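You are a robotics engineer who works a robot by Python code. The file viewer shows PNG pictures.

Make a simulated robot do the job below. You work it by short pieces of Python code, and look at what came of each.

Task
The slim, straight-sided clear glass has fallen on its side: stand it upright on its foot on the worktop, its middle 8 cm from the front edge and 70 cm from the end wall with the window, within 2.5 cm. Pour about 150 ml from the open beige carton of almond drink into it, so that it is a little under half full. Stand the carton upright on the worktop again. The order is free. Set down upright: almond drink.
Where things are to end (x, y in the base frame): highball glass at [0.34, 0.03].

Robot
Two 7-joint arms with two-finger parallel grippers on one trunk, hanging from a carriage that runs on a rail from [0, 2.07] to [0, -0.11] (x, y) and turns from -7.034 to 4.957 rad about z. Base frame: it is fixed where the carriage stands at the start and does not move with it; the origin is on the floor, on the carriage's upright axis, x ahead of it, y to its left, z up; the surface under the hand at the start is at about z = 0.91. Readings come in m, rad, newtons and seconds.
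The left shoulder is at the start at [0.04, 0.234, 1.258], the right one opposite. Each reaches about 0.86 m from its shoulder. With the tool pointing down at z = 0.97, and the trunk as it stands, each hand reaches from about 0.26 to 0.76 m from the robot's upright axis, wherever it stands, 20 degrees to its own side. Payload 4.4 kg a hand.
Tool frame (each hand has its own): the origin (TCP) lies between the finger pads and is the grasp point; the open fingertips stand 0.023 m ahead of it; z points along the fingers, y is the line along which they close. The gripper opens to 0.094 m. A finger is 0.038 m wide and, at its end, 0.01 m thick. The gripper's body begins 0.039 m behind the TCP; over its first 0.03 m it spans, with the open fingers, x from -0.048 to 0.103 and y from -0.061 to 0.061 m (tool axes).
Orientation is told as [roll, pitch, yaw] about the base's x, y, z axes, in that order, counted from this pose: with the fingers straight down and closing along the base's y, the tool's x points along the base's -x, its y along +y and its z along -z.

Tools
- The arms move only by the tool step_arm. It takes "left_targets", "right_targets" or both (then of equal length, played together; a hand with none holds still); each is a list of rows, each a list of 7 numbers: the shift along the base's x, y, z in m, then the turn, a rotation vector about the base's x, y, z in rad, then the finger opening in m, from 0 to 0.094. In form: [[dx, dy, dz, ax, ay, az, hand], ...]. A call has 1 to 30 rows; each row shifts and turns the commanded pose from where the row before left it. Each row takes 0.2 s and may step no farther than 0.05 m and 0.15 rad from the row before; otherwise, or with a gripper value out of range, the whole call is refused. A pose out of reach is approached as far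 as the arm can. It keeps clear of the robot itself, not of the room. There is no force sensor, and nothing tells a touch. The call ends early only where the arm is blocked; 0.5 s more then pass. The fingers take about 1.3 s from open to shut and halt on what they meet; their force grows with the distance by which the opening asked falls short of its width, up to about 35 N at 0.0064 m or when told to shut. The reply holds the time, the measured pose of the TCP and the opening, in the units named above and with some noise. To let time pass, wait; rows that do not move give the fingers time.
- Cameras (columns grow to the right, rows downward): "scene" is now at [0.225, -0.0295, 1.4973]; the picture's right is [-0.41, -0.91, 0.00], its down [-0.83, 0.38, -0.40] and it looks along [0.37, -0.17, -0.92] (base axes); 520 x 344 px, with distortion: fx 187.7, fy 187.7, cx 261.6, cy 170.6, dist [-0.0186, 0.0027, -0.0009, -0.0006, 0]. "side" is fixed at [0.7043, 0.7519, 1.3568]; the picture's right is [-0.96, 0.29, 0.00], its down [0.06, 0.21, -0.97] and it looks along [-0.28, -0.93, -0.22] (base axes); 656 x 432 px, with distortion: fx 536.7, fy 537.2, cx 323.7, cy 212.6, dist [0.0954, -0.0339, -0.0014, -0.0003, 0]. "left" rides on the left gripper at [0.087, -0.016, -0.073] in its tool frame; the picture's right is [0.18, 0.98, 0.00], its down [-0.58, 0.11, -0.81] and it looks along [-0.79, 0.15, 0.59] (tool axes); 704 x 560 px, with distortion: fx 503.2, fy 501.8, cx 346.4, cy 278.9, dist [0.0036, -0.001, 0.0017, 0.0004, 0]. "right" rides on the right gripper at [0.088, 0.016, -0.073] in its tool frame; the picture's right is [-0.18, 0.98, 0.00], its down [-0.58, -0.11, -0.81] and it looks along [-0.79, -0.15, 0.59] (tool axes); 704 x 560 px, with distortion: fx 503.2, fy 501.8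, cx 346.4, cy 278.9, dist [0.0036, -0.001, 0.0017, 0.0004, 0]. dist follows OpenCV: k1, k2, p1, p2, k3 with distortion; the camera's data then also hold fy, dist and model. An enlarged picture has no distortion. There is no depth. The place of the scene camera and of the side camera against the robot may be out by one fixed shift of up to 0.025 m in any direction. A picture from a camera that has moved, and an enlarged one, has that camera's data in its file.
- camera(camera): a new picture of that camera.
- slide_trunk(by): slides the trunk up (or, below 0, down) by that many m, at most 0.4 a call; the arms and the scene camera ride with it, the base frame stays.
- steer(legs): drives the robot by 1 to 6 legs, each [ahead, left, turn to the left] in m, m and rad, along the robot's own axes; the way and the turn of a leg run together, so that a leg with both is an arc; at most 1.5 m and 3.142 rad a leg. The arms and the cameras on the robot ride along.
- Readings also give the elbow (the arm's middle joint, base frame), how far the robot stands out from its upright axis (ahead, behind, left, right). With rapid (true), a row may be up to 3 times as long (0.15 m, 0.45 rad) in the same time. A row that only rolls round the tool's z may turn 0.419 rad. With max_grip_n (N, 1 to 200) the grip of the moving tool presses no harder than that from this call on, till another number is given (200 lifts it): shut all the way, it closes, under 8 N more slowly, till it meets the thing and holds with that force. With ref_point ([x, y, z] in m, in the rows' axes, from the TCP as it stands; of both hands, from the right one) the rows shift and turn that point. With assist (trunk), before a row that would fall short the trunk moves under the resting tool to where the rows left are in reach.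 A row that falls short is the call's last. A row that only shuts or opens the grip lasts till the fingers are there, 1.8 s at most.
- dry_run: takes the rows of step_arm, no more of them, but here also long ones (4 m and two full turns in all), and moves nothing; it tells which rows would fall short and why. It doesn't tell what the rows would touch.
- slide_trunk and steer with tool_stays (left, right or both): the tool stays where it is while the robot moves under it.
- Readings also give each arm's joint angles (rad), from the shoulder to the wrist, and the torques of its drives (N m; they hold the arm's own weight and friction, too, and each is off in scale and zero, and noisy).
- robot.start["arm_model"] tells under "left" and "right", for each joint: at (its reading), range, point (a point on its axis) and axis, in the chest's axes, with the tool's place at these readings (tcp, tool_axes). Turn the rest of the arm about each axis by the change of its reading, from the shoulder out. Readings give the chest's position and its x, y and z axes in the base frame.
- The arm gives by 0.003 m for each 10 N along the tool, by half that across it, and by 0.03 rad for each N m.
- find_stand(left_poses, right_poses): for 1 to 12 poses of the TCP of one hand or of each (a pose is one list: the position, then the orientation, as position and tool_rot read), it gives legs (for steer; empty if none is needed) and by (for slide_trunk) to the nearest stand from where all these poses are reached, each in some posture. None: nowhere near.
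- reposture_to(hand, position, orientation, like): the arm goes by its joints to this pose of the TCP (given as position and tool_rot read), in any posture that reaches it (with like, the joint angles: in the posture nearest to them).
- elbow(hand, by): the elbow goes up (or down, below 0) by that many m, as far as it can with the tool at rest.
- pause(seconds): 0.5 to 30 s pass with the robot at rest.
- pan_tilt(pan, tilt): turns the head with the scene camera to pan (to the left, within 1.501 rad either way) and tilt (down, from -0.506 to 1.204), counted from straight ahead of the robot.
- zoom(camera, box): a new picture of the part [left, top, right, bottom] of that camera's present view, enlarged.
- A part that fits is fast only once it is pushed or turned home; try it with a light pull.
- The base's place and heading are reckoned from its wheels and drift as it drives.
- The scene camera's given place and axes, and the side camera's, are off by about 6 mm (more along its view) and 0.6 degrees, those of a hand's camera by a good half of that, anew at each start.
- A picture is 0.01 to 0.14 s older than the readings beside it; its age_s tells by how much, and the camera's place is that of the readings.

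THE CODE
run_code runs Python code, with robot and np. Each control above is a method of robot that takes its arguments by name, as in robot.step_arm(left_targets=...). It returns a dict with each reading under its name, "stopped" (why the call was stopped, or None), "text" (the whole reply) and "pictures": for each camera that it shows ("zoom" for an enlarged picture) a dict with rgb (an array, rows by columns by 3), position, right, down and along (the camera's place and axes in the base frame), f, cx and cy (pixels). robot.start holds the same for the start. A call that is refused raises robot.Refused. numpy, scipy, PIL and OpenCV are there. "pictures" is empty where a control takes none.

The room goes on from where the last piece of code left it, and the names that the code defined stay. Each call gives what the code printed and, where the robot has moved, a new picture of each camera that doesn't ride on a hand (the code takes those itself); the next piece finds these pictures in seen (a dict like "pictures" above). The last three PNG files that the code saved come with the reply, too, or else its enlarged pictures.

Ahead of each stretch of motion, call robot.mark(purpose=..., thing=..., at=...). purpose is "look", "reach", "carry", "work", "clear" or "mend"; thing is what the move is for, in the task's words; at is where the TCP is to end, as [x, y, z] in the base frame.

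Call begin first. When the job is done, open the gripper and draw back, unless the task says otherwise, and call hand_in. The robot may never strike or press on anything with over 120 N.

Request:
begin()

```text
The code runs in /workdir/runs/start0.
time_s: 0.0
left_position: [0.5684, 0.2578, 1.3977]
left_tool_rot: [0.002, -0.002, 0.0]
left_gripper_width: 0.094
left_joint angles: [2.056, 0.606, -1.513, 1.23, -1.286, 2.011, -2.442]
left_joint torques: [26.01, -6.4, 5.41, -0.92, 0.08, 0.08, -0.18]
left_elbow: [0.3278, 0.4199, 1.4112]
right_position: [0.5883, -0.1965, 1.3576]
right_tool_rot: [0.0, 0.0, 0.001]
right_gripper_width: 0.0942
right_joint angles: [1.906, 0.496, -1.363, 1.229, -1.398, 2.011, -2.339]
right_joint torques: [22.6, -1.1, 7.18, -0.41, 0.13, -0.26, 0.01]
right_elbow: [0.3629, -0.386, 1.3765]
trunk travel left (down, up): [-0.475, 0.295]
robot x, y, heading: [-0.0045, 0.0002, 0.001]
stands out: [0.643, 0.094, 0.494, 0.464]
chest position: [0.0002, 0.0003, 1.2576]
chest axes: [[1.0, 0.0, 0.0], [0.0, 1.0, 0.0], [0.0, 0.0, 1.0]]
head pan, tilt: [-0.426, 1.157]
at 0 s; pictures: scene, side
```

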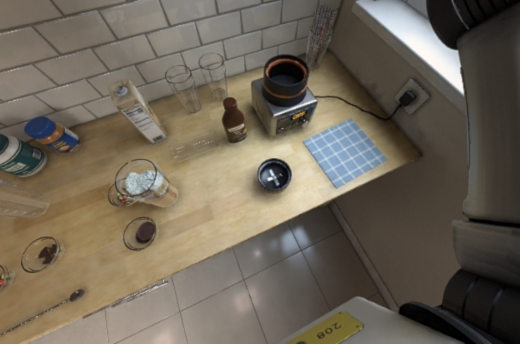

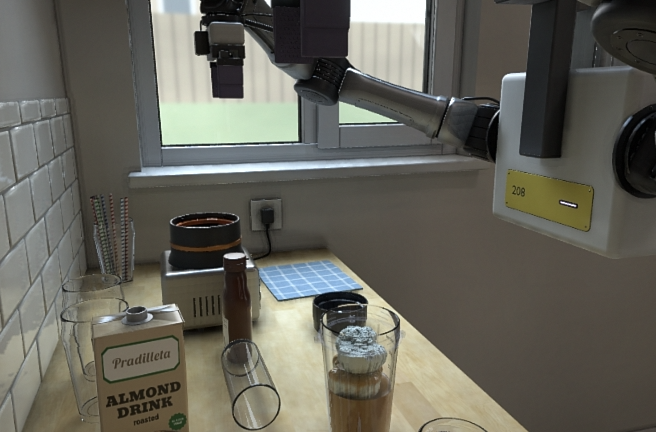

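```python
import numpy as np, cv2
from PIL import Image
print(robot.start.keys())
for k,v in robot.start.items():
    if k not in('pictures','text'): print(k,v)
for k,p in robot.start['pictures'].items():
    print(k,{a:b for a,b in p.items() if a!='rgb'})
def sv(p,name):
    Image.fromarray(np.asarray(p['rgb']).astype(np.uint8)).save(name)
z1=robot.zoom(camera='scene',box=[90,40,270,210])
p=z1['pictures']['zoom'];print({a:b for a,b in p.items() if a!='rgb'},p['rgb'].shape)
sv(p,'z1.png')
z2=robot.zoom(camera='side',box=[40,230,440,432])
p=z2['pictures']['zoom'];print({a:b for a,b in p.items() if a!='rgb'},p['rgb'].shape)
sv(p,'z2.png')
```

```text
dict_keys(['stopped', 'text', 'time_s', 'left_position', 'left_tool_rot', 'left_gripper_width', 'left_joint angles', 'left_joint torques', 'left_elbow', 'right_position', 'right_tool_rot', 'right_gripper_width', 'right_joint angles', 'right_joint torques', 'right_elbow', 'trunk travel left (down, up)', 'robot x, y, heading', 'stands out', 'chest position', 'chest axes', 'head pan, tilt', 'pictures', 'arm_model'])
stopped None
time_s 0.0
left_position [0.5684, 0.2578, 1.3977]
left_tool_rot [0.002, -0.002, 0.0]
left_gripper_width 0.094
left_joint angles [2.056, 0.606, -1.513, 1.23, -1.286, 2.011, -2.442]
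left_joint torques [26.01, -6.4, 5.41, -0.92, 0.08, 0.08, -0.18]
left_elbow [0.3278, 0.4199, 1.4112]
right_position [0.5883, -0.1965, 1.3576]
right_tool_rot [0.0, 0.0, 0.001]
right_gripper_width 0.0942
right_joint angles [1.906, 0.496, -1.363, 1.229, -1.398, 2.011, -2.339]
right_joint torques [22.6, -1.1, 7.18, -0.41, 0.13, -0.26, 0.01]
right_elbow [0.3629, -0.386, 1.3765]
trunk travel left (down, up) [-0.475, 0.295]
robot x, y, heading [-0.0045, 0.0002, 0.001]
stands out [0.643, 0.094, 0.494, 0.464]
chest position [0.0002, 0.0003, 1.2576]
chest axes [[1.0, 0.0, 0.0], [0.0, 1.0, 0.0], [0.0, 0.0, 1.0]]
head pan, tilt [-0.426, 1.157]
arm_model {'left': {'at': [2.05635, 0.60545, -1.51337, 1.23081, -1.28596, 2.00992, -2.44102], 'range': [[-1.15192, 2.96706], [-0.40143, 2.56563], [-2.56563, 2.56563], [0.03491, 2.51327], [-2.86234, 2.86234], [-2.00713, 2.00713], [-3.00197, 3.00197]], 'point': [[0.04, 0.1614, 0.0], [0.04, 0.2343, 0.0], [0.1217, 0.2983, 0.0431], [0.3272, 0.4218, 0.1536], [0.4157, 0.3863, 0.206], [0.5686, 0.257, 0.3002], [0.5687, 0.2571, 0.2452]], 'axis': [[0.0, -1.0, 0.0], [-0.4667, 0.0, 0.8844], [-0.7272, -0.5691, -0.3838], [0.4948, -0.0471, -0.8677], [-0.6911, 0.5841, -0.4258], [0.6447, 0.7644, 0.0022], [-0.0019, -0.0012, 1.0]], 'slides': [False, False, False, False, False, False, False], 'tcp': [0.5689, 0.2572, 0.1382], 'tool_axes': [[-1.0, 0.0001, -0.0019], [0.0001, 1.0, 0.0012], [0.0019, 0.0012, -1.0]]}, 'right': {'at': [1.90607, 0.49585, -1.36223, 1.22801, -1.39818, 2.00992, -2.33892], 'range': [[-1.15192, 2.96706], [-0.40143, 2.56563], [-2.56563, 2.56563], [0.03491, 2.51327], [-2.86234, 2.86234], [-2.00713, 2.00713], [-3.00197, 3.00197]], 'point': [[0.04, -0.1614, 0.0], [0.04, -0.2344, 0.0], [0.1333, -0.2878, 0.0325], [0.3627, -0.3856, 0.1193], [0.4487, -0.3409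, 0.1685], [0.5879, -0.1969, 0.2627], [0.588, -0.1969, 0.2077]], 'axis': [[0.0, -1.0, 0.0], [0.3291, 0.0, -0.9443], [0.8305, -0.4758, 0.2894], [-0.415, -0.1821, 0.8914], [0.629, 0.6505, 0.4257], [-0.7189, 0.6951, 0.0001], [0.0003, 0.0004, -1.0]], 'slides': [False, False, False, False, False, False, False], 'tcp': [0.588, -0.1969, 0.1007], 'tool_axes': [[-1.0, 0.0004, -0.0003], [0.0004, 1.0, 0.0004], [0.0003, 0.0004, -1.0]]}}
scene {'position': array([ 0.225 , -0.0295,  1.4973]), 'right': array([-0.4135, -0.9105,  0.    ]), 'down': array([-0.8337,  0.3787, -0.4018]), 'along': array([ 0.3659, -0.1662, -0.9157]), 'f': 187.7, 'cx': 261.6, 'cy': 170.6, 'fy': 187.7, 'dist': array([-0.0186,  0.0027, -0.0009, -0.0006,  0.    ]), 'model': 'radial', 'age_s': 0.07}
right {'position': array([ 0.5003, -0.1806,  1.4326]), 'right': array([0.1844, 0.9828, 0.0014]), 'down': array([ 0.5808, -0.1101,  0.8065]), 'along': array([ 0.7928, -0.1478, -0.5912]), 'f': 503.2, 'cx': 346.4, 'cy': 278.9, 'fy': 501.8, 'dist': array([ 0.0036, -0.001 ,  0.0017,  0.0004,  0.    ]), 'model': 'radial', 'age_s': 0.068}
left {'position': array([0.4803, 0.241 , 1.4691]), 'right': array([-1.827e-01,  9.831e-01,  8.000e-04]), 'down': array([0.5803, 0.1072, 0.8073]), 'along': array([ 0.7936,  0.148 , -0.5902]), 'f': 503.2, 'cx': 346.4, 'cy': 278.9, 'fy': 501.8, 'dist': array([ 0.0036, -0.001 ,  0.0017,  0.0004,  0.    ]), 'model': 'radial', 'age_s': 0.088}
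side {'position': array([0.7043, 0.7519, 1.3568]), 'right': array([-0.958 ,  0.2867,  0.    ]), 'down': array([ 0.0639,  0.2136, -0.9748]), 'along': array([-0.2795, -0.9339, -0.223 ]), 'f': 536.7, 'cx': 323.7, 'cy': 212.6, 'fy': 537.2, 'dist': array([ 0.0954, -0.0339, -0.0014, -0.0003,  0.    ]), 'model': 'radial', 'age_s': 0.091}
{'position': array([ 0.225 , -0.0295,  1.4973]), 'right': array([-0.4135, -0.9105,  0.    ]), 'down': array([-0.8337,  0.3787, -0.4018]), 'along': array([ 0.3659, -0.1662, -0.9157]), 'f': 376.3, 'cx': 426.3, 'cy': 266.1, 'age_s': 0.07} (347, 520, 3)
{'position': array([0.7043, 0.7519, 1.3568]), 'right': array([-0.958 ,  0.2867,  0.    ]), 'down': array([ 0.0639,  0.2136, -0.9748]), 'along': array([-0.2795, -0.9339, -0.223 ]), 'f': 895.7, 'cx': 462.6, 'cy': 75.3, 'age_s': 0.091} (437, 656, 3)
at 0 s; pictures: z1.png, z2.png
```

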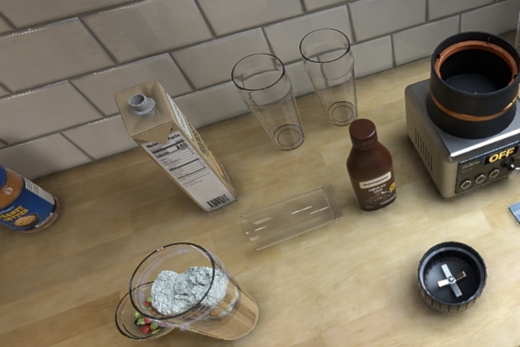

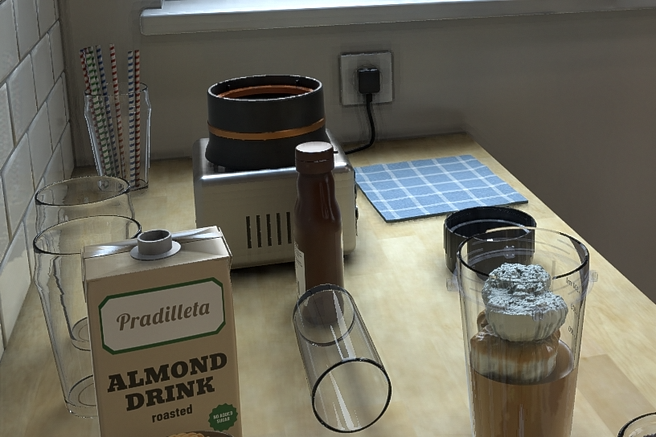

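```python
S=robot.start['pictures']
sv(S['left'],'l.png');sv(S['right'],'r.png')
def zoomP(cam,box,name=None,scale=1):
    p=robot.zoom(camera=cam,box=box)['pictures']['zoom']
    if name:
        im=Image.fromarray(np.asarray(p['rgb']).astype(np.uint8))
        if scale!=1: im=im.resize((int(im.width*scale),int(im.height*scale)),Image.BICUBIC)
        im.save(name)
    return p
pg=zoomP('scene',[155,110,245,170],'zg.png',2)
print({a:b for a,b in pg.items() if a!='rgb'})
```

```text
{'position': array([ 0.225 , -0.0295,  1.4973]), 'right': array([-0.4135, -0.9105,  0.    ]), 'down': array([-0.8337,  0.3787, -0.4018]), 'along': array([ 0.3659, -0.1662, -0.9157]), 'f': 1076.4, 'cx': 614.9, 'cy': 349.5, 'age_s': 0.07}
at 0 s; pictures: l.png, r.png, zg.png
```

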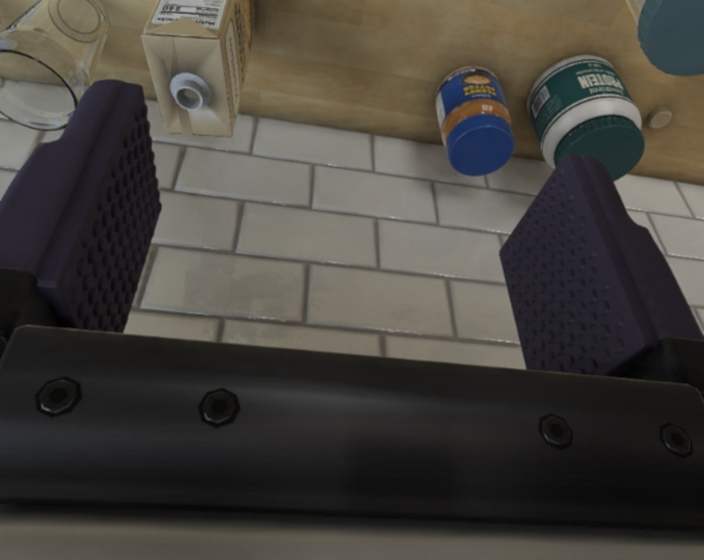

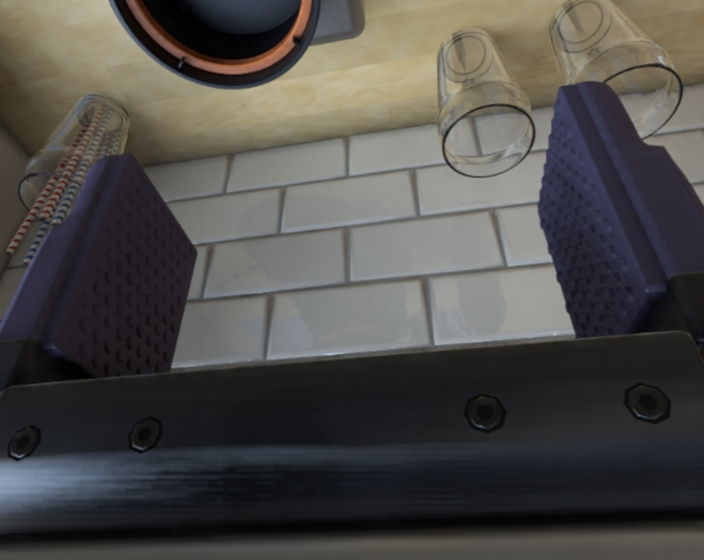

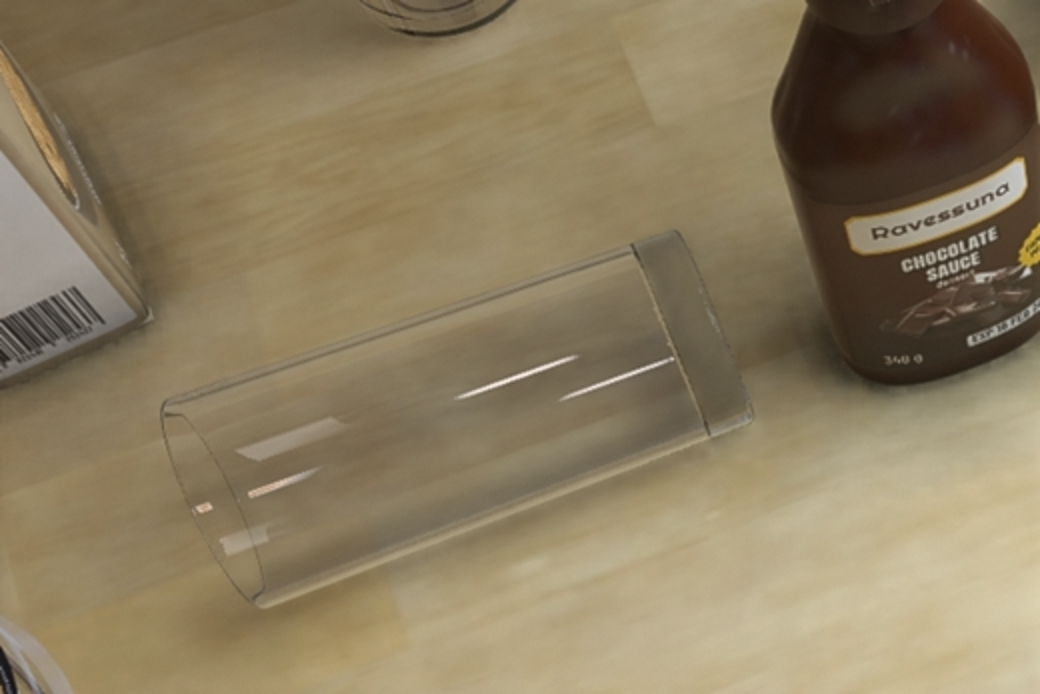

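```python
def ray(p,u,v):
    fx=p['f'];fy=p.get('fy',fx)
    if 'dist' in p and p['dist'] is not None:
        K=np.array([[fx,0,p['cx']],[0,fy,p['cy']],[0,0,1]])
        x,y=cv2.undistortPoints(np.array([[[u,v]]],float),K,np.array(p['dist'],float))[0,0]
    else:
        x=(u-p['cx'])/fx;y=(v-p['cy'])/fy
    d=np.array(p['along'])+x*np.array(p['right'])+y*np.array(p['down'])
    return np.array(p['position'],float),d/np.linalg.norm(d)
def onz(p,u,v,z):
    o,d=ray(p,u,v);return o+d*(z-o[2])/d[2]
def proj(p,X):
    X=np.atleast_2d(X)-np.array(p['position'])
    R=np.array([p['right'],p['down'],p['along']])
    c=X@R.T
    fx=p['f'];fy=p.get('fy',fx)
    K=np.array([[fx,0,p['cx']],[0,fy,p['cy']],[0,0,1]])
    d=np.array(p['dist'],float) if 'dist' in p else np.zeros(5)
    uv,_=cv2.projectPoints(c,np.zeros(3),np.zeros(3),K,d)
    return uv[:,0]
def tri(*rs):
    A=np.zeros((3,3));b=np.zeros(3)
    for o,d in rs:
        M=np.eye(3)-np.outer(d,d);A+=M;b+=M@o
    X=np.linalg.solve(A,b)
    return X,[round(float(np.linalg.norm(np.cross(X-o,d))),4) for o,d in rs]
np.set_printoptions(precision=4,suppress=True)
ps=zoomP('side',[195,325,315,432],'zs.png',1.5)
pcs=zoomP('side',[80,290,200,370],'zcs.png',1.5)
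pc=zoomP('scene',[95,70,185,150],'zc.png',2)
for p in(ps,pcs,pc):print({a:b for a,b in p.items() if a in('f','cx','cy')},p['rgb'].shape)
```

```text
{'f': 2235.4, 'cx': 611.3, 'cy': -464.0} (437, 656, 3)
{'f': 2952.8, 'cx': 1321.9, 'cy': -418.5} (437, 656, 3)
{'f': 800.2, 'cx': 784.0, 'cy': 434.7} (347, 520, 3)
at 0 s; pictures: zs.png, zcs.png, zc.png
```

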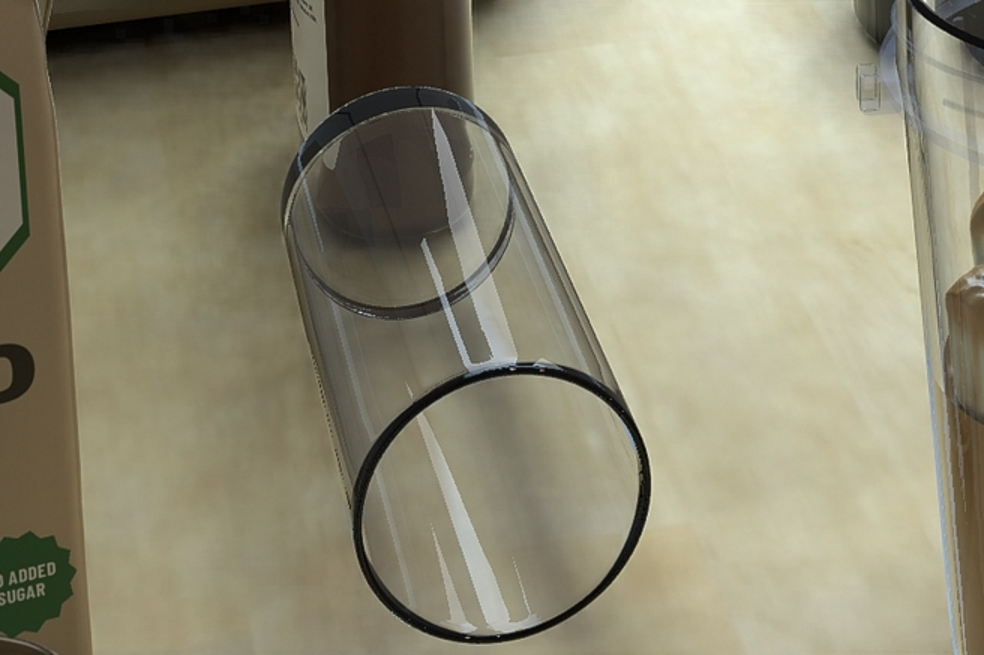

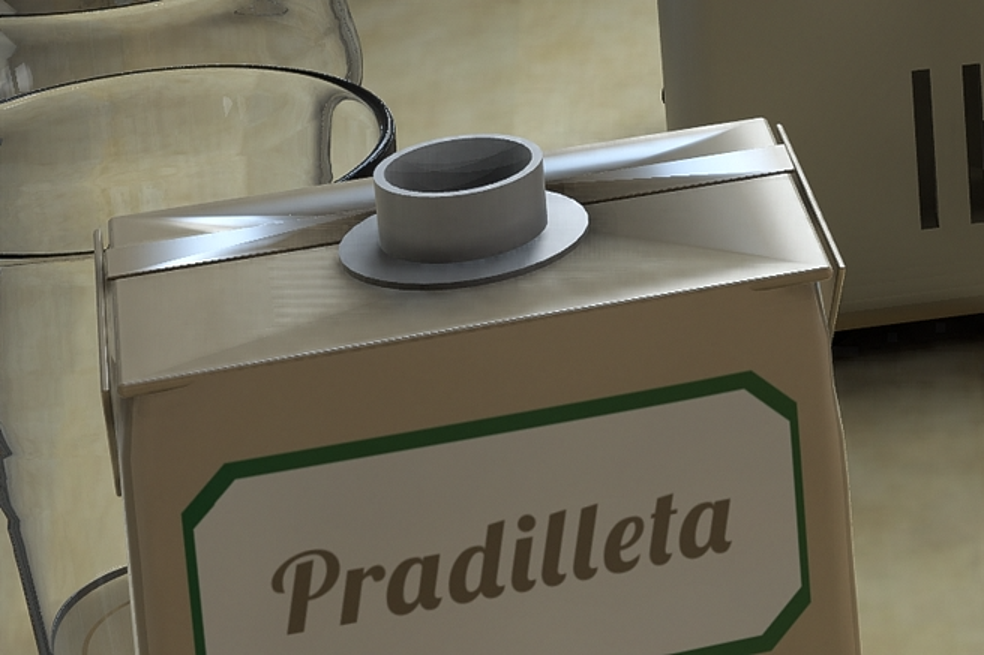

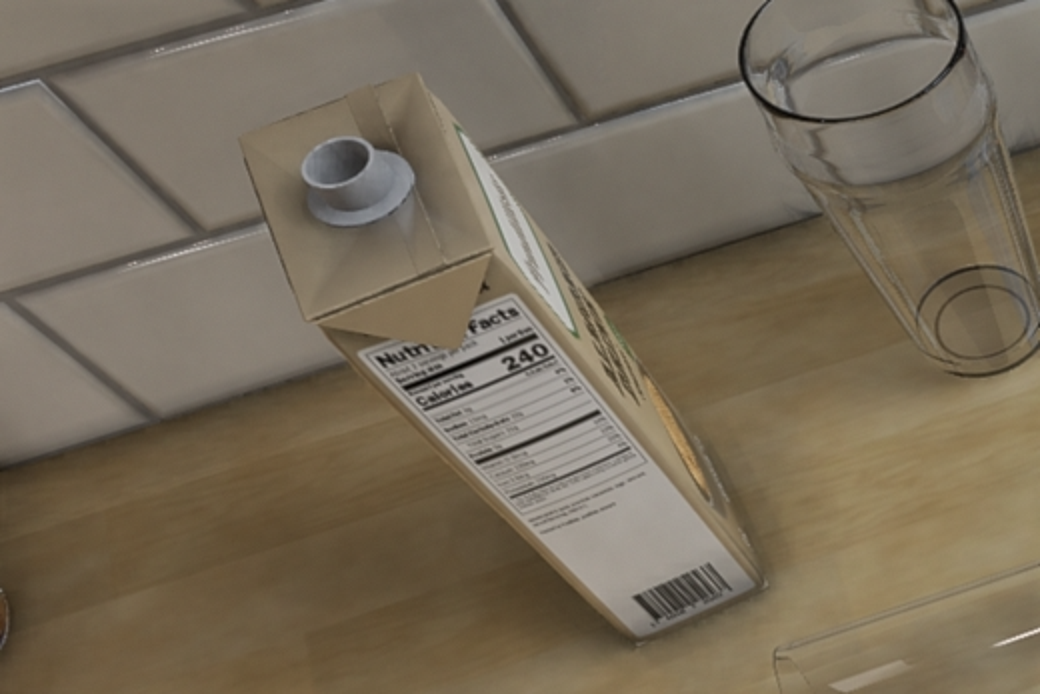

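```python
pl=zoomP('left',[110,0,290,150],'zl.png',1.5)
print({a:b for a,b in pl.items() if a in('f','cx','cy')},pl['rgb'].shape)
def r(p,u,v,s): return ray(p,(u+0.5)/s-0.5,(v+0.5)/s-0.5)
print('spout',tri(r(pc,338,162,2),r(pcs,459,165,1.5)))
print('near +y',tri(r(pc,305,320,2),r(pcs,832,270,1.5)))
print('near -y',tri(r(pc,494,248,2),r(pcs,768,120,1.5)))
print('far +y',tri(r(pc,240,136,2),r(pcs,120,388,1.5)))
print('far -y',tri(r(pc,420,72,2),r(pcs,110,218,1.5)))
print('glass mouth',tri(r(pg,214,503,2),r(ps,502,503,1.5)))
print('glass foot',tri(r(pg,714,328,2),r(ps,398,198,1.5)))
for nm,uv in dict(cb1=(638,643),cb2=(767,585)).items():
    o,d=r(pc,*uv,2);print(nm,o+d*(0.91-o[2])/d[2])
```

```text
{'f': 1877.4, 'cx': 898.8, 'cy': 1045.8} (563, 704, 3)
spout (array([0.7455, 0.155 , 1.1242]), [0.007, 0.007])
near +y (array([0.6985, 0.179 , 1.1128]), [0.0069, 0.0069])
near -y (array([0.7049, 0.1216, 1.1123]), [0.0068, 0.0068])
far +y (array([0.786 , 0.1879, 1.1128]), [0.0074, 0.0074])
far -y (array([0.7927, 0.1304, 1.1124]), [0.0071, 0.0071])
glass mouth (array([0.6115, 0.1142, 0.9536]), [0.0068, 0.0068])
glass foot (array([ 0.612 , -0.0355,  0.949 ]), [0.0066, 0.0066])
cb1 [0.7205 0.1822 0.91  ]
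cb2 [0.7269 0.1252 0.91  ]
at 0 s; pictures: zl.png
```

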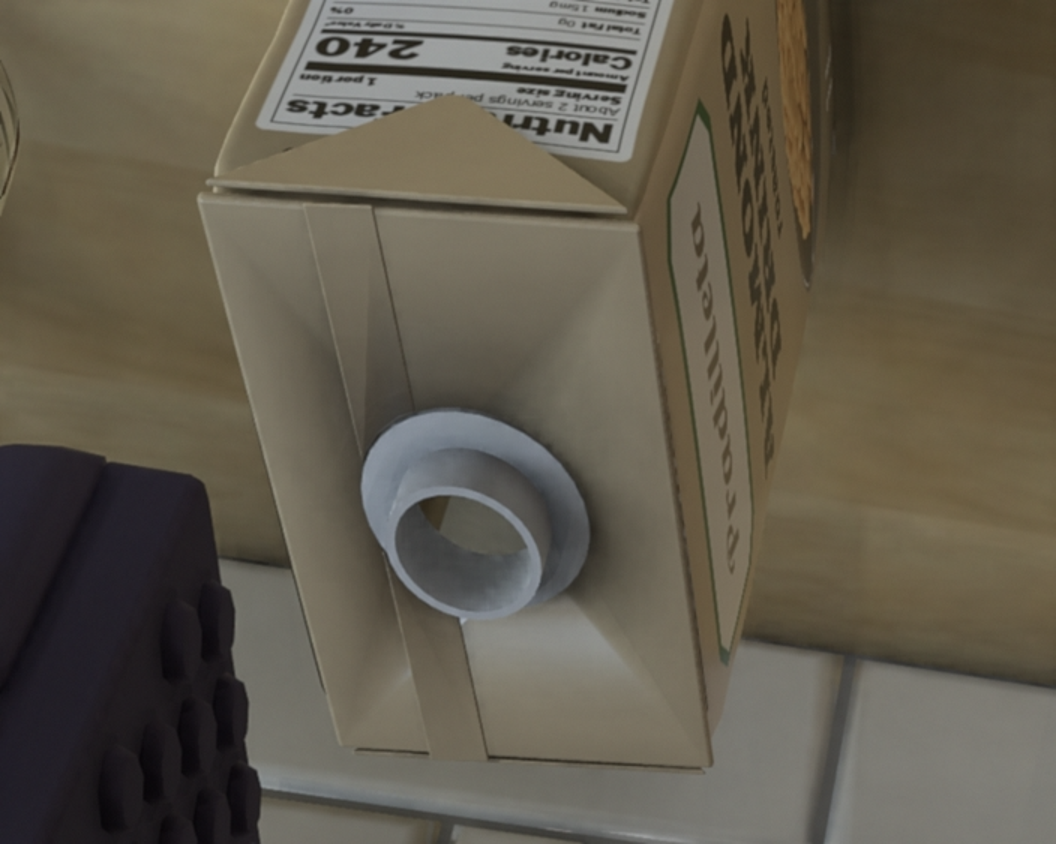

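```python
pr=zoomP('right',[420,0,700,200],'zr.png',1.5)
pp=zoomP('scene',[155,40,255,120],'zp.png',2)
pps=zoomP('side',[40,255,160,335],'zps.png',1.5)
for p in(pr,pp,pps):print({a:b for a,b in p.items() if a in('f','cx','cy')},p['rgb'].shape)
print('spout',tri(r(pl,467,553,1.5),r(pcs,459,165,1.5)),tri(r(pl,467,553,1.5),r(pc,338,162,2)))
print('near+y',tri(r(pl,638,225,1.5),r(pcs,832,270,1.5)),tri(r(pl,638,225,1.5),r(pc,305,320,2)))
```

```text
{'f': 1267.0, 'cx': -185.3, 'cy': 724.3} (563, 704, 3)
{'f': 799.4, 'cx': 503.5, 'cy': 562.1} (347, 520, 3)
{'f': 2961.7, 'cx': 1538.7, 'cy': -229.8} (437, 656, 3)
spout (array([0.7387, 0.1612, 1.1187]), [0.0029, 0.0029]) (array([0.7389, 0.1571, 1.1273]), [0.0099, 0.0099])
near+y (array([0.6917, 0.1842, 1.1078]), [0.0027, 0.0027]) (array([0.6913, 0.1801, 1.1178]), [0.0093, 0.0093])
at 0 s; pictures: zr.png, zp.png, zps.png
```

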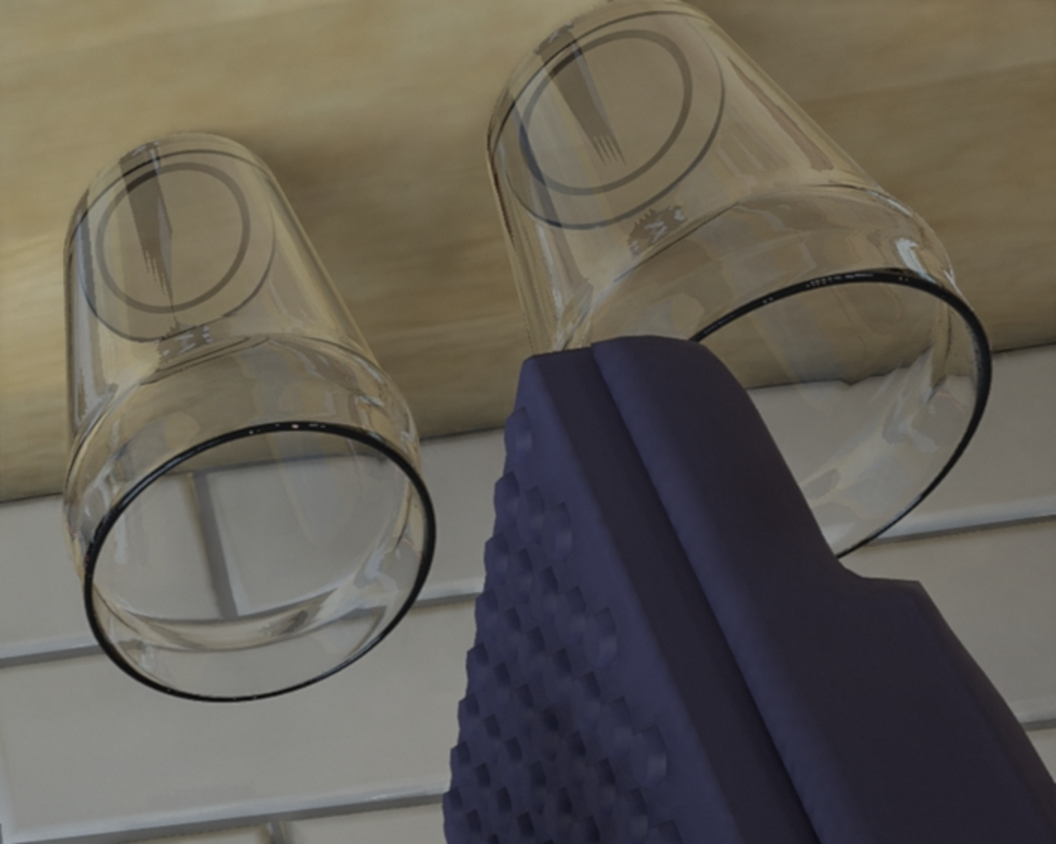

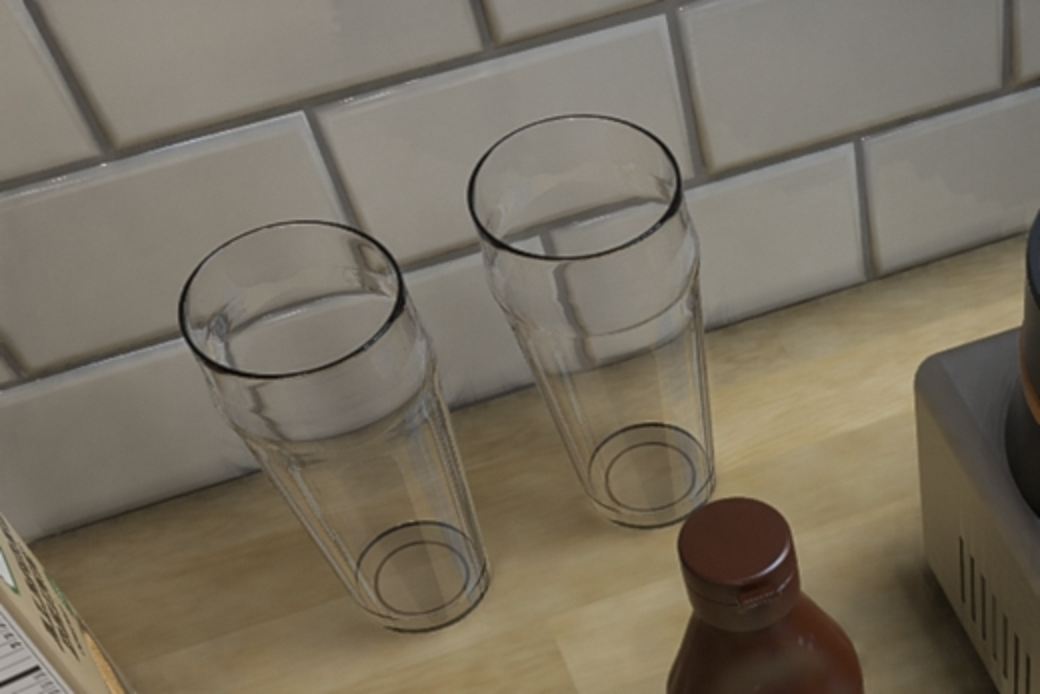

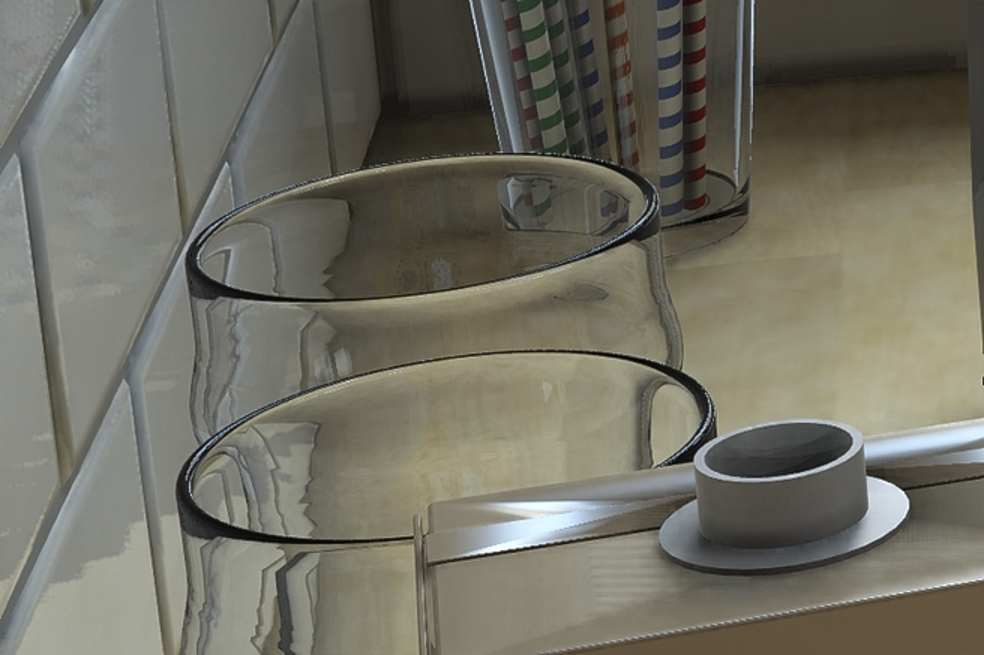

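```python
pk=zoomP('scene',[295,105,435,200],'zk.png',2)
pks=zoomP('side',[245,235,385,328],'zks.png',1.5)
pgr=zoomP('side',[180,0,360,120],'zgr.png',1.5)
for p in(pk,pks,pgr):print({a:b for a,b in p.items() if a in('f','cx','cy')},p['rgb'].shape)
print(proj(pgr,np.array([[0.5883,-0.1965+0.047,1.3576-0.023],[0.5883,-0.1965-0.047,1.3576-0.023],[0.5684,0.2578+0.047,1.3977-0.023],[0.5684,0.2578-0.047,1.3977-0.023]]))*1.5)
```

```text
{'f': 674.0, 'cx': -116.9, 'cy': 238.7} (347, 520, 3)
{'f': 2519.1, 'cx': 368.5, 'cy': -103.5} (437, 656, 3)
{'f': 1972.3, 'cx': 522.9, 'cy': 771.0} (437, 656, 3)
[[288.6782 556.4889]
 [251.2251 549.5311]
 [797.5104 359.5665]
 [647.5362 379.1449]]
at 0 s; pictures: zk.png, zks.png, zgr.png
```

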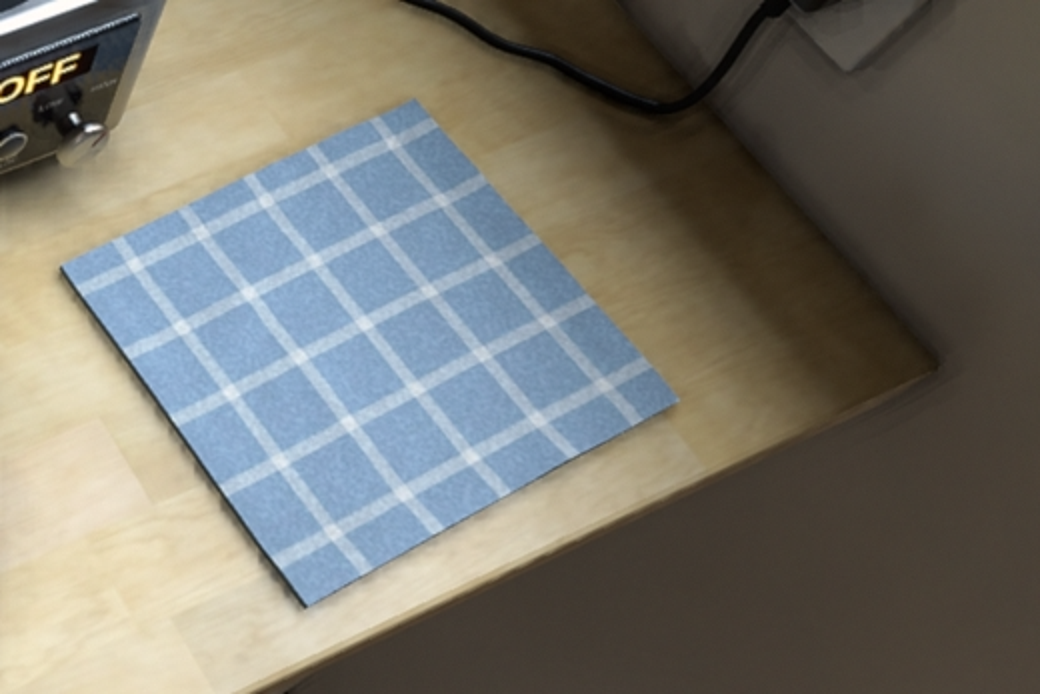

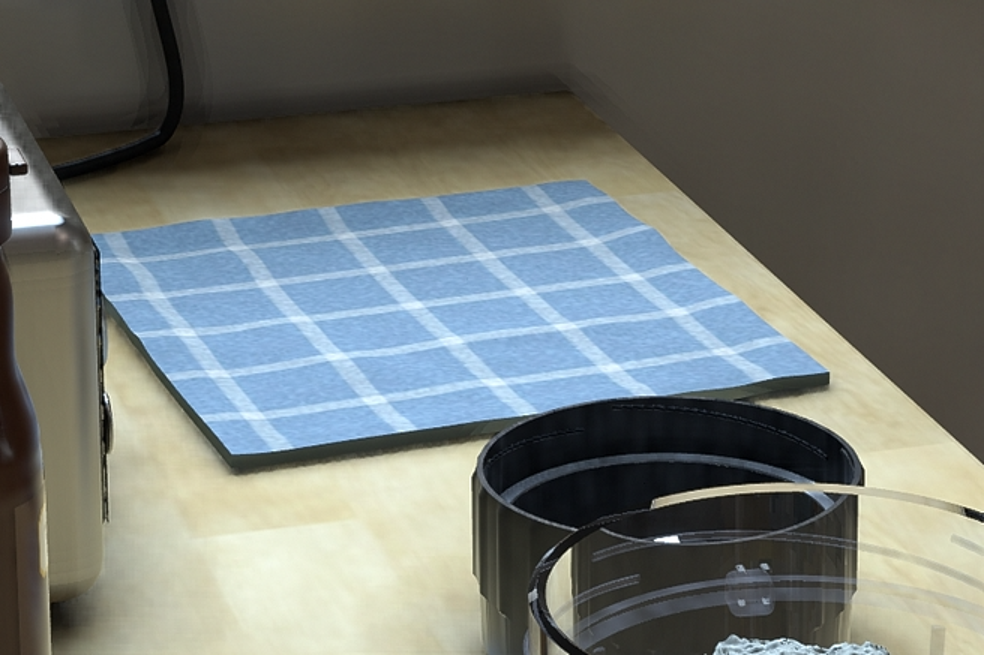

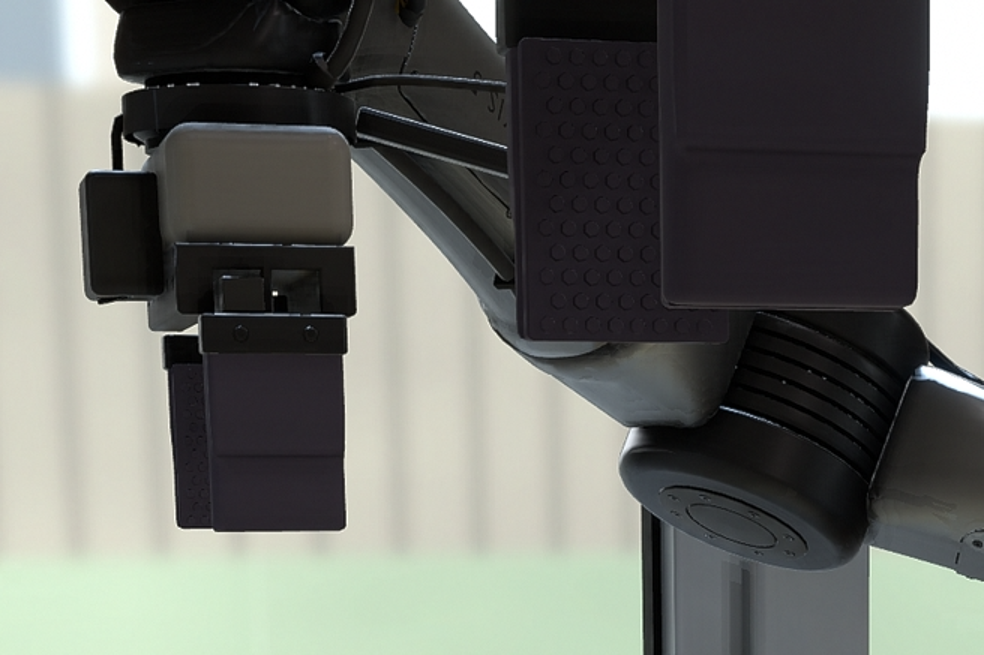

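```python
from scipy.optimize import least_squares
from scipy.spatial.transform import Rotation as Rot
def camray(p,u,v,s):
    o,d=r(p,u,v,s);return o,d
obs=[]  # (cam, point name, origin, dir, sigma_rad)
def add(cam,name,p,u,v,s,sig=0.0012):
    o,d=r(p,u,v,s);obs.append((cam,name,o,d,sig))
add('scene','sp',pc,338,162,2);add('side','sp',pcs,459,165,1.5);add('left','sp',pl,467,553,1.5)
add('scene','n+',pc,305,320,2,.002);add('side','n+',pcs,828,270,1.5);add('left','n+',pl,638,225,1.5)
add('scene','n-',pc,494,248,2,.002);add('side','n-',pcs,768,120,1.5);add('left','n-',pl,200,195,1.5)
add('scene','f+',pc,240,136,2);add('side','f+',pcs,120,388,1.5);add('left','f+',pl,711,766,1.5)
add('scene','f-',pc,420,72,2);add('side','f-',pcs,110,218,1.5);add('left','f-',pl,340,745,1.5)
add('scene','gm',pg,214,503,2);add('side','gm',ps,502,503,1.5)
add('scene','p1',pp,291,299,2);add('side','p1',pps,446,446,1.5);add('right','p1',pr,838,428,1.5,.008)
add('scene','p2',pp,575,187,2);add('side','p2',pps,423,227,1.5);add('right','p2',pr,260,562,1.5,.002)
add('scene','p1b',pp,421,578,2);add('right','p1b',pr,606,112,1.5)
add('scene','p2b',pp,650,476,2);add('right','p2b',pr,174,236,1.5)
add('scene','c1',pk,61,268,2);add('side','c1',pks,231,455,1.5)
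add('scene','c2',pk,306,606,2);add('side','c2',pks,829,373,1.5)
add('scene','c3',pk,679,400,2);add('side','c3',pks,586,180,1.5)
add('scene','tc',pk,938,366,2,.003);add('side','tc',pks,572,91,1.5,.002)
add('scene','cb1',pc,638,643,2,.002);add('scene','cb2',pc,767,585,2,.002)
known={'r1':([0.5883+.019,-0.1965+.057,1.3346],(213,531)),'r2':([0.5883-.019,-0.1965+.057,1.3346],(347,529)),'r3':([0.5883+.019,-0.1965-.047,1.3346],(177,528)),
'l1':([0.5684+.019,0.2578+.057,1.3747],(662,307)),'l2':([0.5684-.019,0.2578+.057,1.3747],(917,307)),'l3':([0.5684+.019,0.2578-.047,1.3747],(519,341)),'l4':([0.5684-.019,0.2578-.047,1.3747],(729,343))}
for k,(X,uv) in known.items(): add('side',k,pgr,*uv,1.5,.002)
cams=['scene','side','left','right']
names=sorted({o[1] for o in obs}-set(known))
def init(n):
    rs=[(o[2],o[3]) for o in obs if o[1]==n]
    if len(rs)>1:return tri(*rs)[0]
    o,d=rs[0];return o+d*(0.91-o[2])/d[2]
def unpack(x):
    C={c:(x[6*i:6*i+3],x[6*i+3:6*i+6]) for i,c in enumerate(cams)}
    P={n:x[24+3*i:27+3*i] for i,n in enumerate(names)}
    P.update({k:np.array(v[0]) for k,v in known.items()})
    return C,P
def res(x):
    C,P=unpack(x);e=[]
    for cam,n,o,d,sig in obs:
        t,w=C[cam];dd=Rot.from_rotvec(w).apply(d);v=P[n]-o-t;v/=np.linalg.norm(v)
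        e+=list(np.cross(v,dd)/sig)
    for c in cams:
        t,w=C[c]
        if c in('scene','side'): e+=list(t/0.013)+list(w/0.007)
        else: e+=list(t/0.0025)+list(w/0.005)
    zt=P['cb1'][2]
    e+=[(zt-0.91)/0.004,(P['cb2'][2]-zt)/.001,(P['tc'][2]-zt)/.001,(P['tc'][0]-0.26)/.005,(P['tc'][1]+0.67)/.005]
    e+=list((P['cb1']-P['n+'])[:2]/.0015)+list((P['cb2']-P['n-'])[:2]/.0015)
    e+=list((P['p1b']-P['p1'])[:2]/.001)+list((P['p2b']-P['p2'])[:2]/.001)
    e+=[(P[a][2]-P['n+'][2])/.001 for a in('n-','f+','f-')]+[(P['p1'][2]-P['p2'][2])/.001]
    e+=[(P[a][2]-zt-0.005)/.002 for a in('c1','c2','c3')]
    return np.array(e)
x0=np.concatenate([np.zeros(24)]+[init(n) for n in names])
sol=least_squares(res,x0);C,P=unpack(sol.x)
print(sol.cost,len(sol.fun),len(x0))
for c in cams:print(c,C[c])
for n in names:print(n,P[n])
print(np.round(np.linalg.norm(sol.fun[:3*len(obs)].reshape(-1,3),axis=1),1))
```

```text
10.737021525893585 176 72
scene (array([-0.0092,  0.007 , -0.0129]), array([-0.0016,  0.0074,  0.0044]))
side (array([-0.0025,  0.0031, -0.0083]), array([-0.0015,  0.0026, -0.0015]))
left (array([-0.0005,  0.0003, -0.0012]), array([0.0009, 0.0027, 0.0004]))
right (array([-0.0004, -0.0012, -0.0008]), array([-0.0013,  0.0027,  0.    ]))
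c1 [ 0.4833 -0.305   0.9143]
c2 [ 0.2852 -0.3184  0.9148]
c3 [ 0.2995 -0.5369  0.9143]
cb1 [0.691  0.1845 0.9098]
cb2 [0.6972 0.1284 0.9101]
f+ [0.7774 0.1948 1.1009]
f- [0.7841 0.1375 1.1007]
gm [0.6015 0.1186 0.9428]
n+ [0.6903 0.1849 1.1009]
n- [0.6966 0.1281 1.1008]
p1 [0.7983 0.0071 1.0577]
p1b [0.7986 0.007  0.9111]
p2 [ 0.8133 -0.1086  1.0576]
p2b [ 0.8132 -0.1087  0.9117]
sp [0.737  0.1618 1.1124]
tc [ 0.2635 -0.6686  0.9096]
[0.1 0.1 0.1 0.4 0.5 0.3 0.3 0.2 0.  0.1 0.4 0.2 0.2 0.3 0.2 0.  0.  0.3
 0.2 2.4 0.3 0.4 0.2 0.3 0.5 0.3 0.2 0.3 0.5 0.  0.  0.1 0.4 0.2 0.6 0.6
 0.6 0.6 1.1 0.3 1.1 1.  0.9 0.5]
at 0 s; pictures: none, as the robot has not moved
```

```python
def fix(p,cam):
    q=dict(p);t,w=C[cam];R=Rot.from_rotvec(w)
    q['position']=np.array(p['position'])+t
    for k in('right','down','along'):q[k]=R.apply(np.array(p[k]))
    return q
def circ(c,ax,rad,n=360):
    ax=np.array(ax,float);ax/=np.linalg.norm(ax)
    a=np.cross(ax,[0.3,0.2,0.9] if abs(ax[2])<0.8 else [1,0,0]);a/=np.linalg.norm(a);b=np.cross(ax,a)
    t=np.linspace(0,2*np.pi,n)
    return np.array(c)+rad*(np.outer(np.cos(t),a)+np.outer(np.sin(t),b))
def pr_s(p,X,s): return (proj(p,X)+0.5)*s-0.5
pgF,psF=fix(pg,'scene'),fix(ps,'side')
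mouth_side=[(353,530),(651,480),(520,363),(480,643),(400,412),(600,593),(620,408),(385,605)]
foot_side=[(410,87),(283,200),(325,123),(480,108)]
mouth_sc=[(161,410),(260,607),(190,515),(240,500)]
foot_sc=[(676,231),(753,415),(722,320)]
def gres(x):
    m=x[:3];f=x[3:6];r1,r2=x[6:8];ax=m-f
    e=[]
    for p,s,c,rad,pts in((psF,1.5,m,r1,mouth_side),(psF,1.5,f,r2,foot_side),(pgF,2,m,r1,mouth_sc),(pgF,2,f,r2,foot_sc)):
        uv=pr_s(p,circ(c,ax,rad,2000),s)
        for q in pts:e.append(np.min(np.linalg.norm(uv-q,axis=1))/2)
    e+=[(m[2]-r1-0.91)/.002,(f[2]-r2-0.91)/.002]
    return np.array(e)
s=least_squares(gres,[0.6015,0.1186,0.9428,0.602,-0.03,0.94,0.032,0.03],diff_step=1e-4,x_scale=0.001)
print(s.x,s.fun,np.linalg.norm(s.x[:3]-s.x[3:6]))
Sc=fix(S['scene'],'scene');Si=fix(S['side'],'side')
z1F=fix(z1['pictures']['zoom'],'scene');z2F=fix(z2['pictures']['zoom'],'side')
print('sauce top',tri(ray(z1F,363,129),ray(z2F,314,147)))
print('sauce foot pts',[onz(pgF,u/2,v/2,0.912) for u,v in((850,365),(900,385),(1030,345))])
print('blender cup rim',tri(ray(z1F,177,285),ray(z2F,524,252)))
print('cup rim pts',[onz(z1F,u,v,1.08) for u,v in((130,290),(225,280))])
print('blade',tri(ray(z1F,451,274),ray(z2F,490,222)))
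print('bowl',onz(Sc,141,233,0.94),onz(Sc,124,237,0.95),onz(Sc,158,229,0.95))
print('bowl2',onz(Sc,122,196,0.94),'bowl3',onz(Sc,42,254,0.94),'spoon',onz(Sc,78,294,0.915))
print('front edge',onz(Sc,200,259,0.91),onz(Sc,100,305,0.91))
print('thick foot',onz(pgF,633/2,245/2,0.94),onz(pgF,678/2,231/2,0.94))
print('target px',proj(Sc,[0.34,0.03,0.91]))
```

```text
[ 0.6015  0.1185  0.9426  0.6017 -0.031   0.9389  0.032   0.0296] [ 0.9101  0.599   0.4995  0.4584  1.0558  0.3897  1.2664  0.4183  0.3431
  0.1091  1.2389  0.3046  0.3825  0.6967  1.8212  1.4345  1.9153  0.1397
  1.9915  0.3001 -0.3384] 0.14955207436307327
sauce top (array([ 0.5971, -0.1001,  1.0829]), [0.0006, 0.0006])
sauce foot pts [array([ 0.5911, -0.0647,  0.912 ]), array([ 0.578 , -0.0763,  0.912 ]), array([ 0.5751, -0.1184,  0.912 ])]
blender cup rim (array([0.4765, 0.1764, 1.0729]), [0.0031, 0.0031])
cup rim pts [array([0.4845, 0.2235, 1.08  ]), array([0.4527, 0.1227, 1.08  ])]
blade (array([ 0.3955, -0.1466,  0.9621]), [0.002, 0.002])
bowl [0.3932 0.262  0.94  ] [0.3981 0.3011 0.95  ] [0.3817 0.2118 0.95  ]
bowl2 [0.5238 0.2953 0.94  ] bowl3 [0.4462 0.5177 0.94  ] spoon [0.3137 0.4548 0.915 ]
front edge [0.2663 0.1396 0.91  ] [0.2659 0.4081 0.91  ]
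thick foot [ 0.6393 -0.0174  0.94  ] [ 0.6386 -0.0315  0.94  ]
target px [[227.8773 218.1761]]
at 0 s; pictures: none, as the robot has not moved
```

```python
pt=zoomP('scene',[90,140,310,290],'zt.png',2)
pts_=zoomP('side',[290,280,520,432],'zts.png',1.5)
Image.fromarray(S['scene']['rgb']).resize((1560,1032),Image.BICUBIC).save('sc.png')
```

```text
at 0 s; pictures: zt.png, zts.png, sc.png
```

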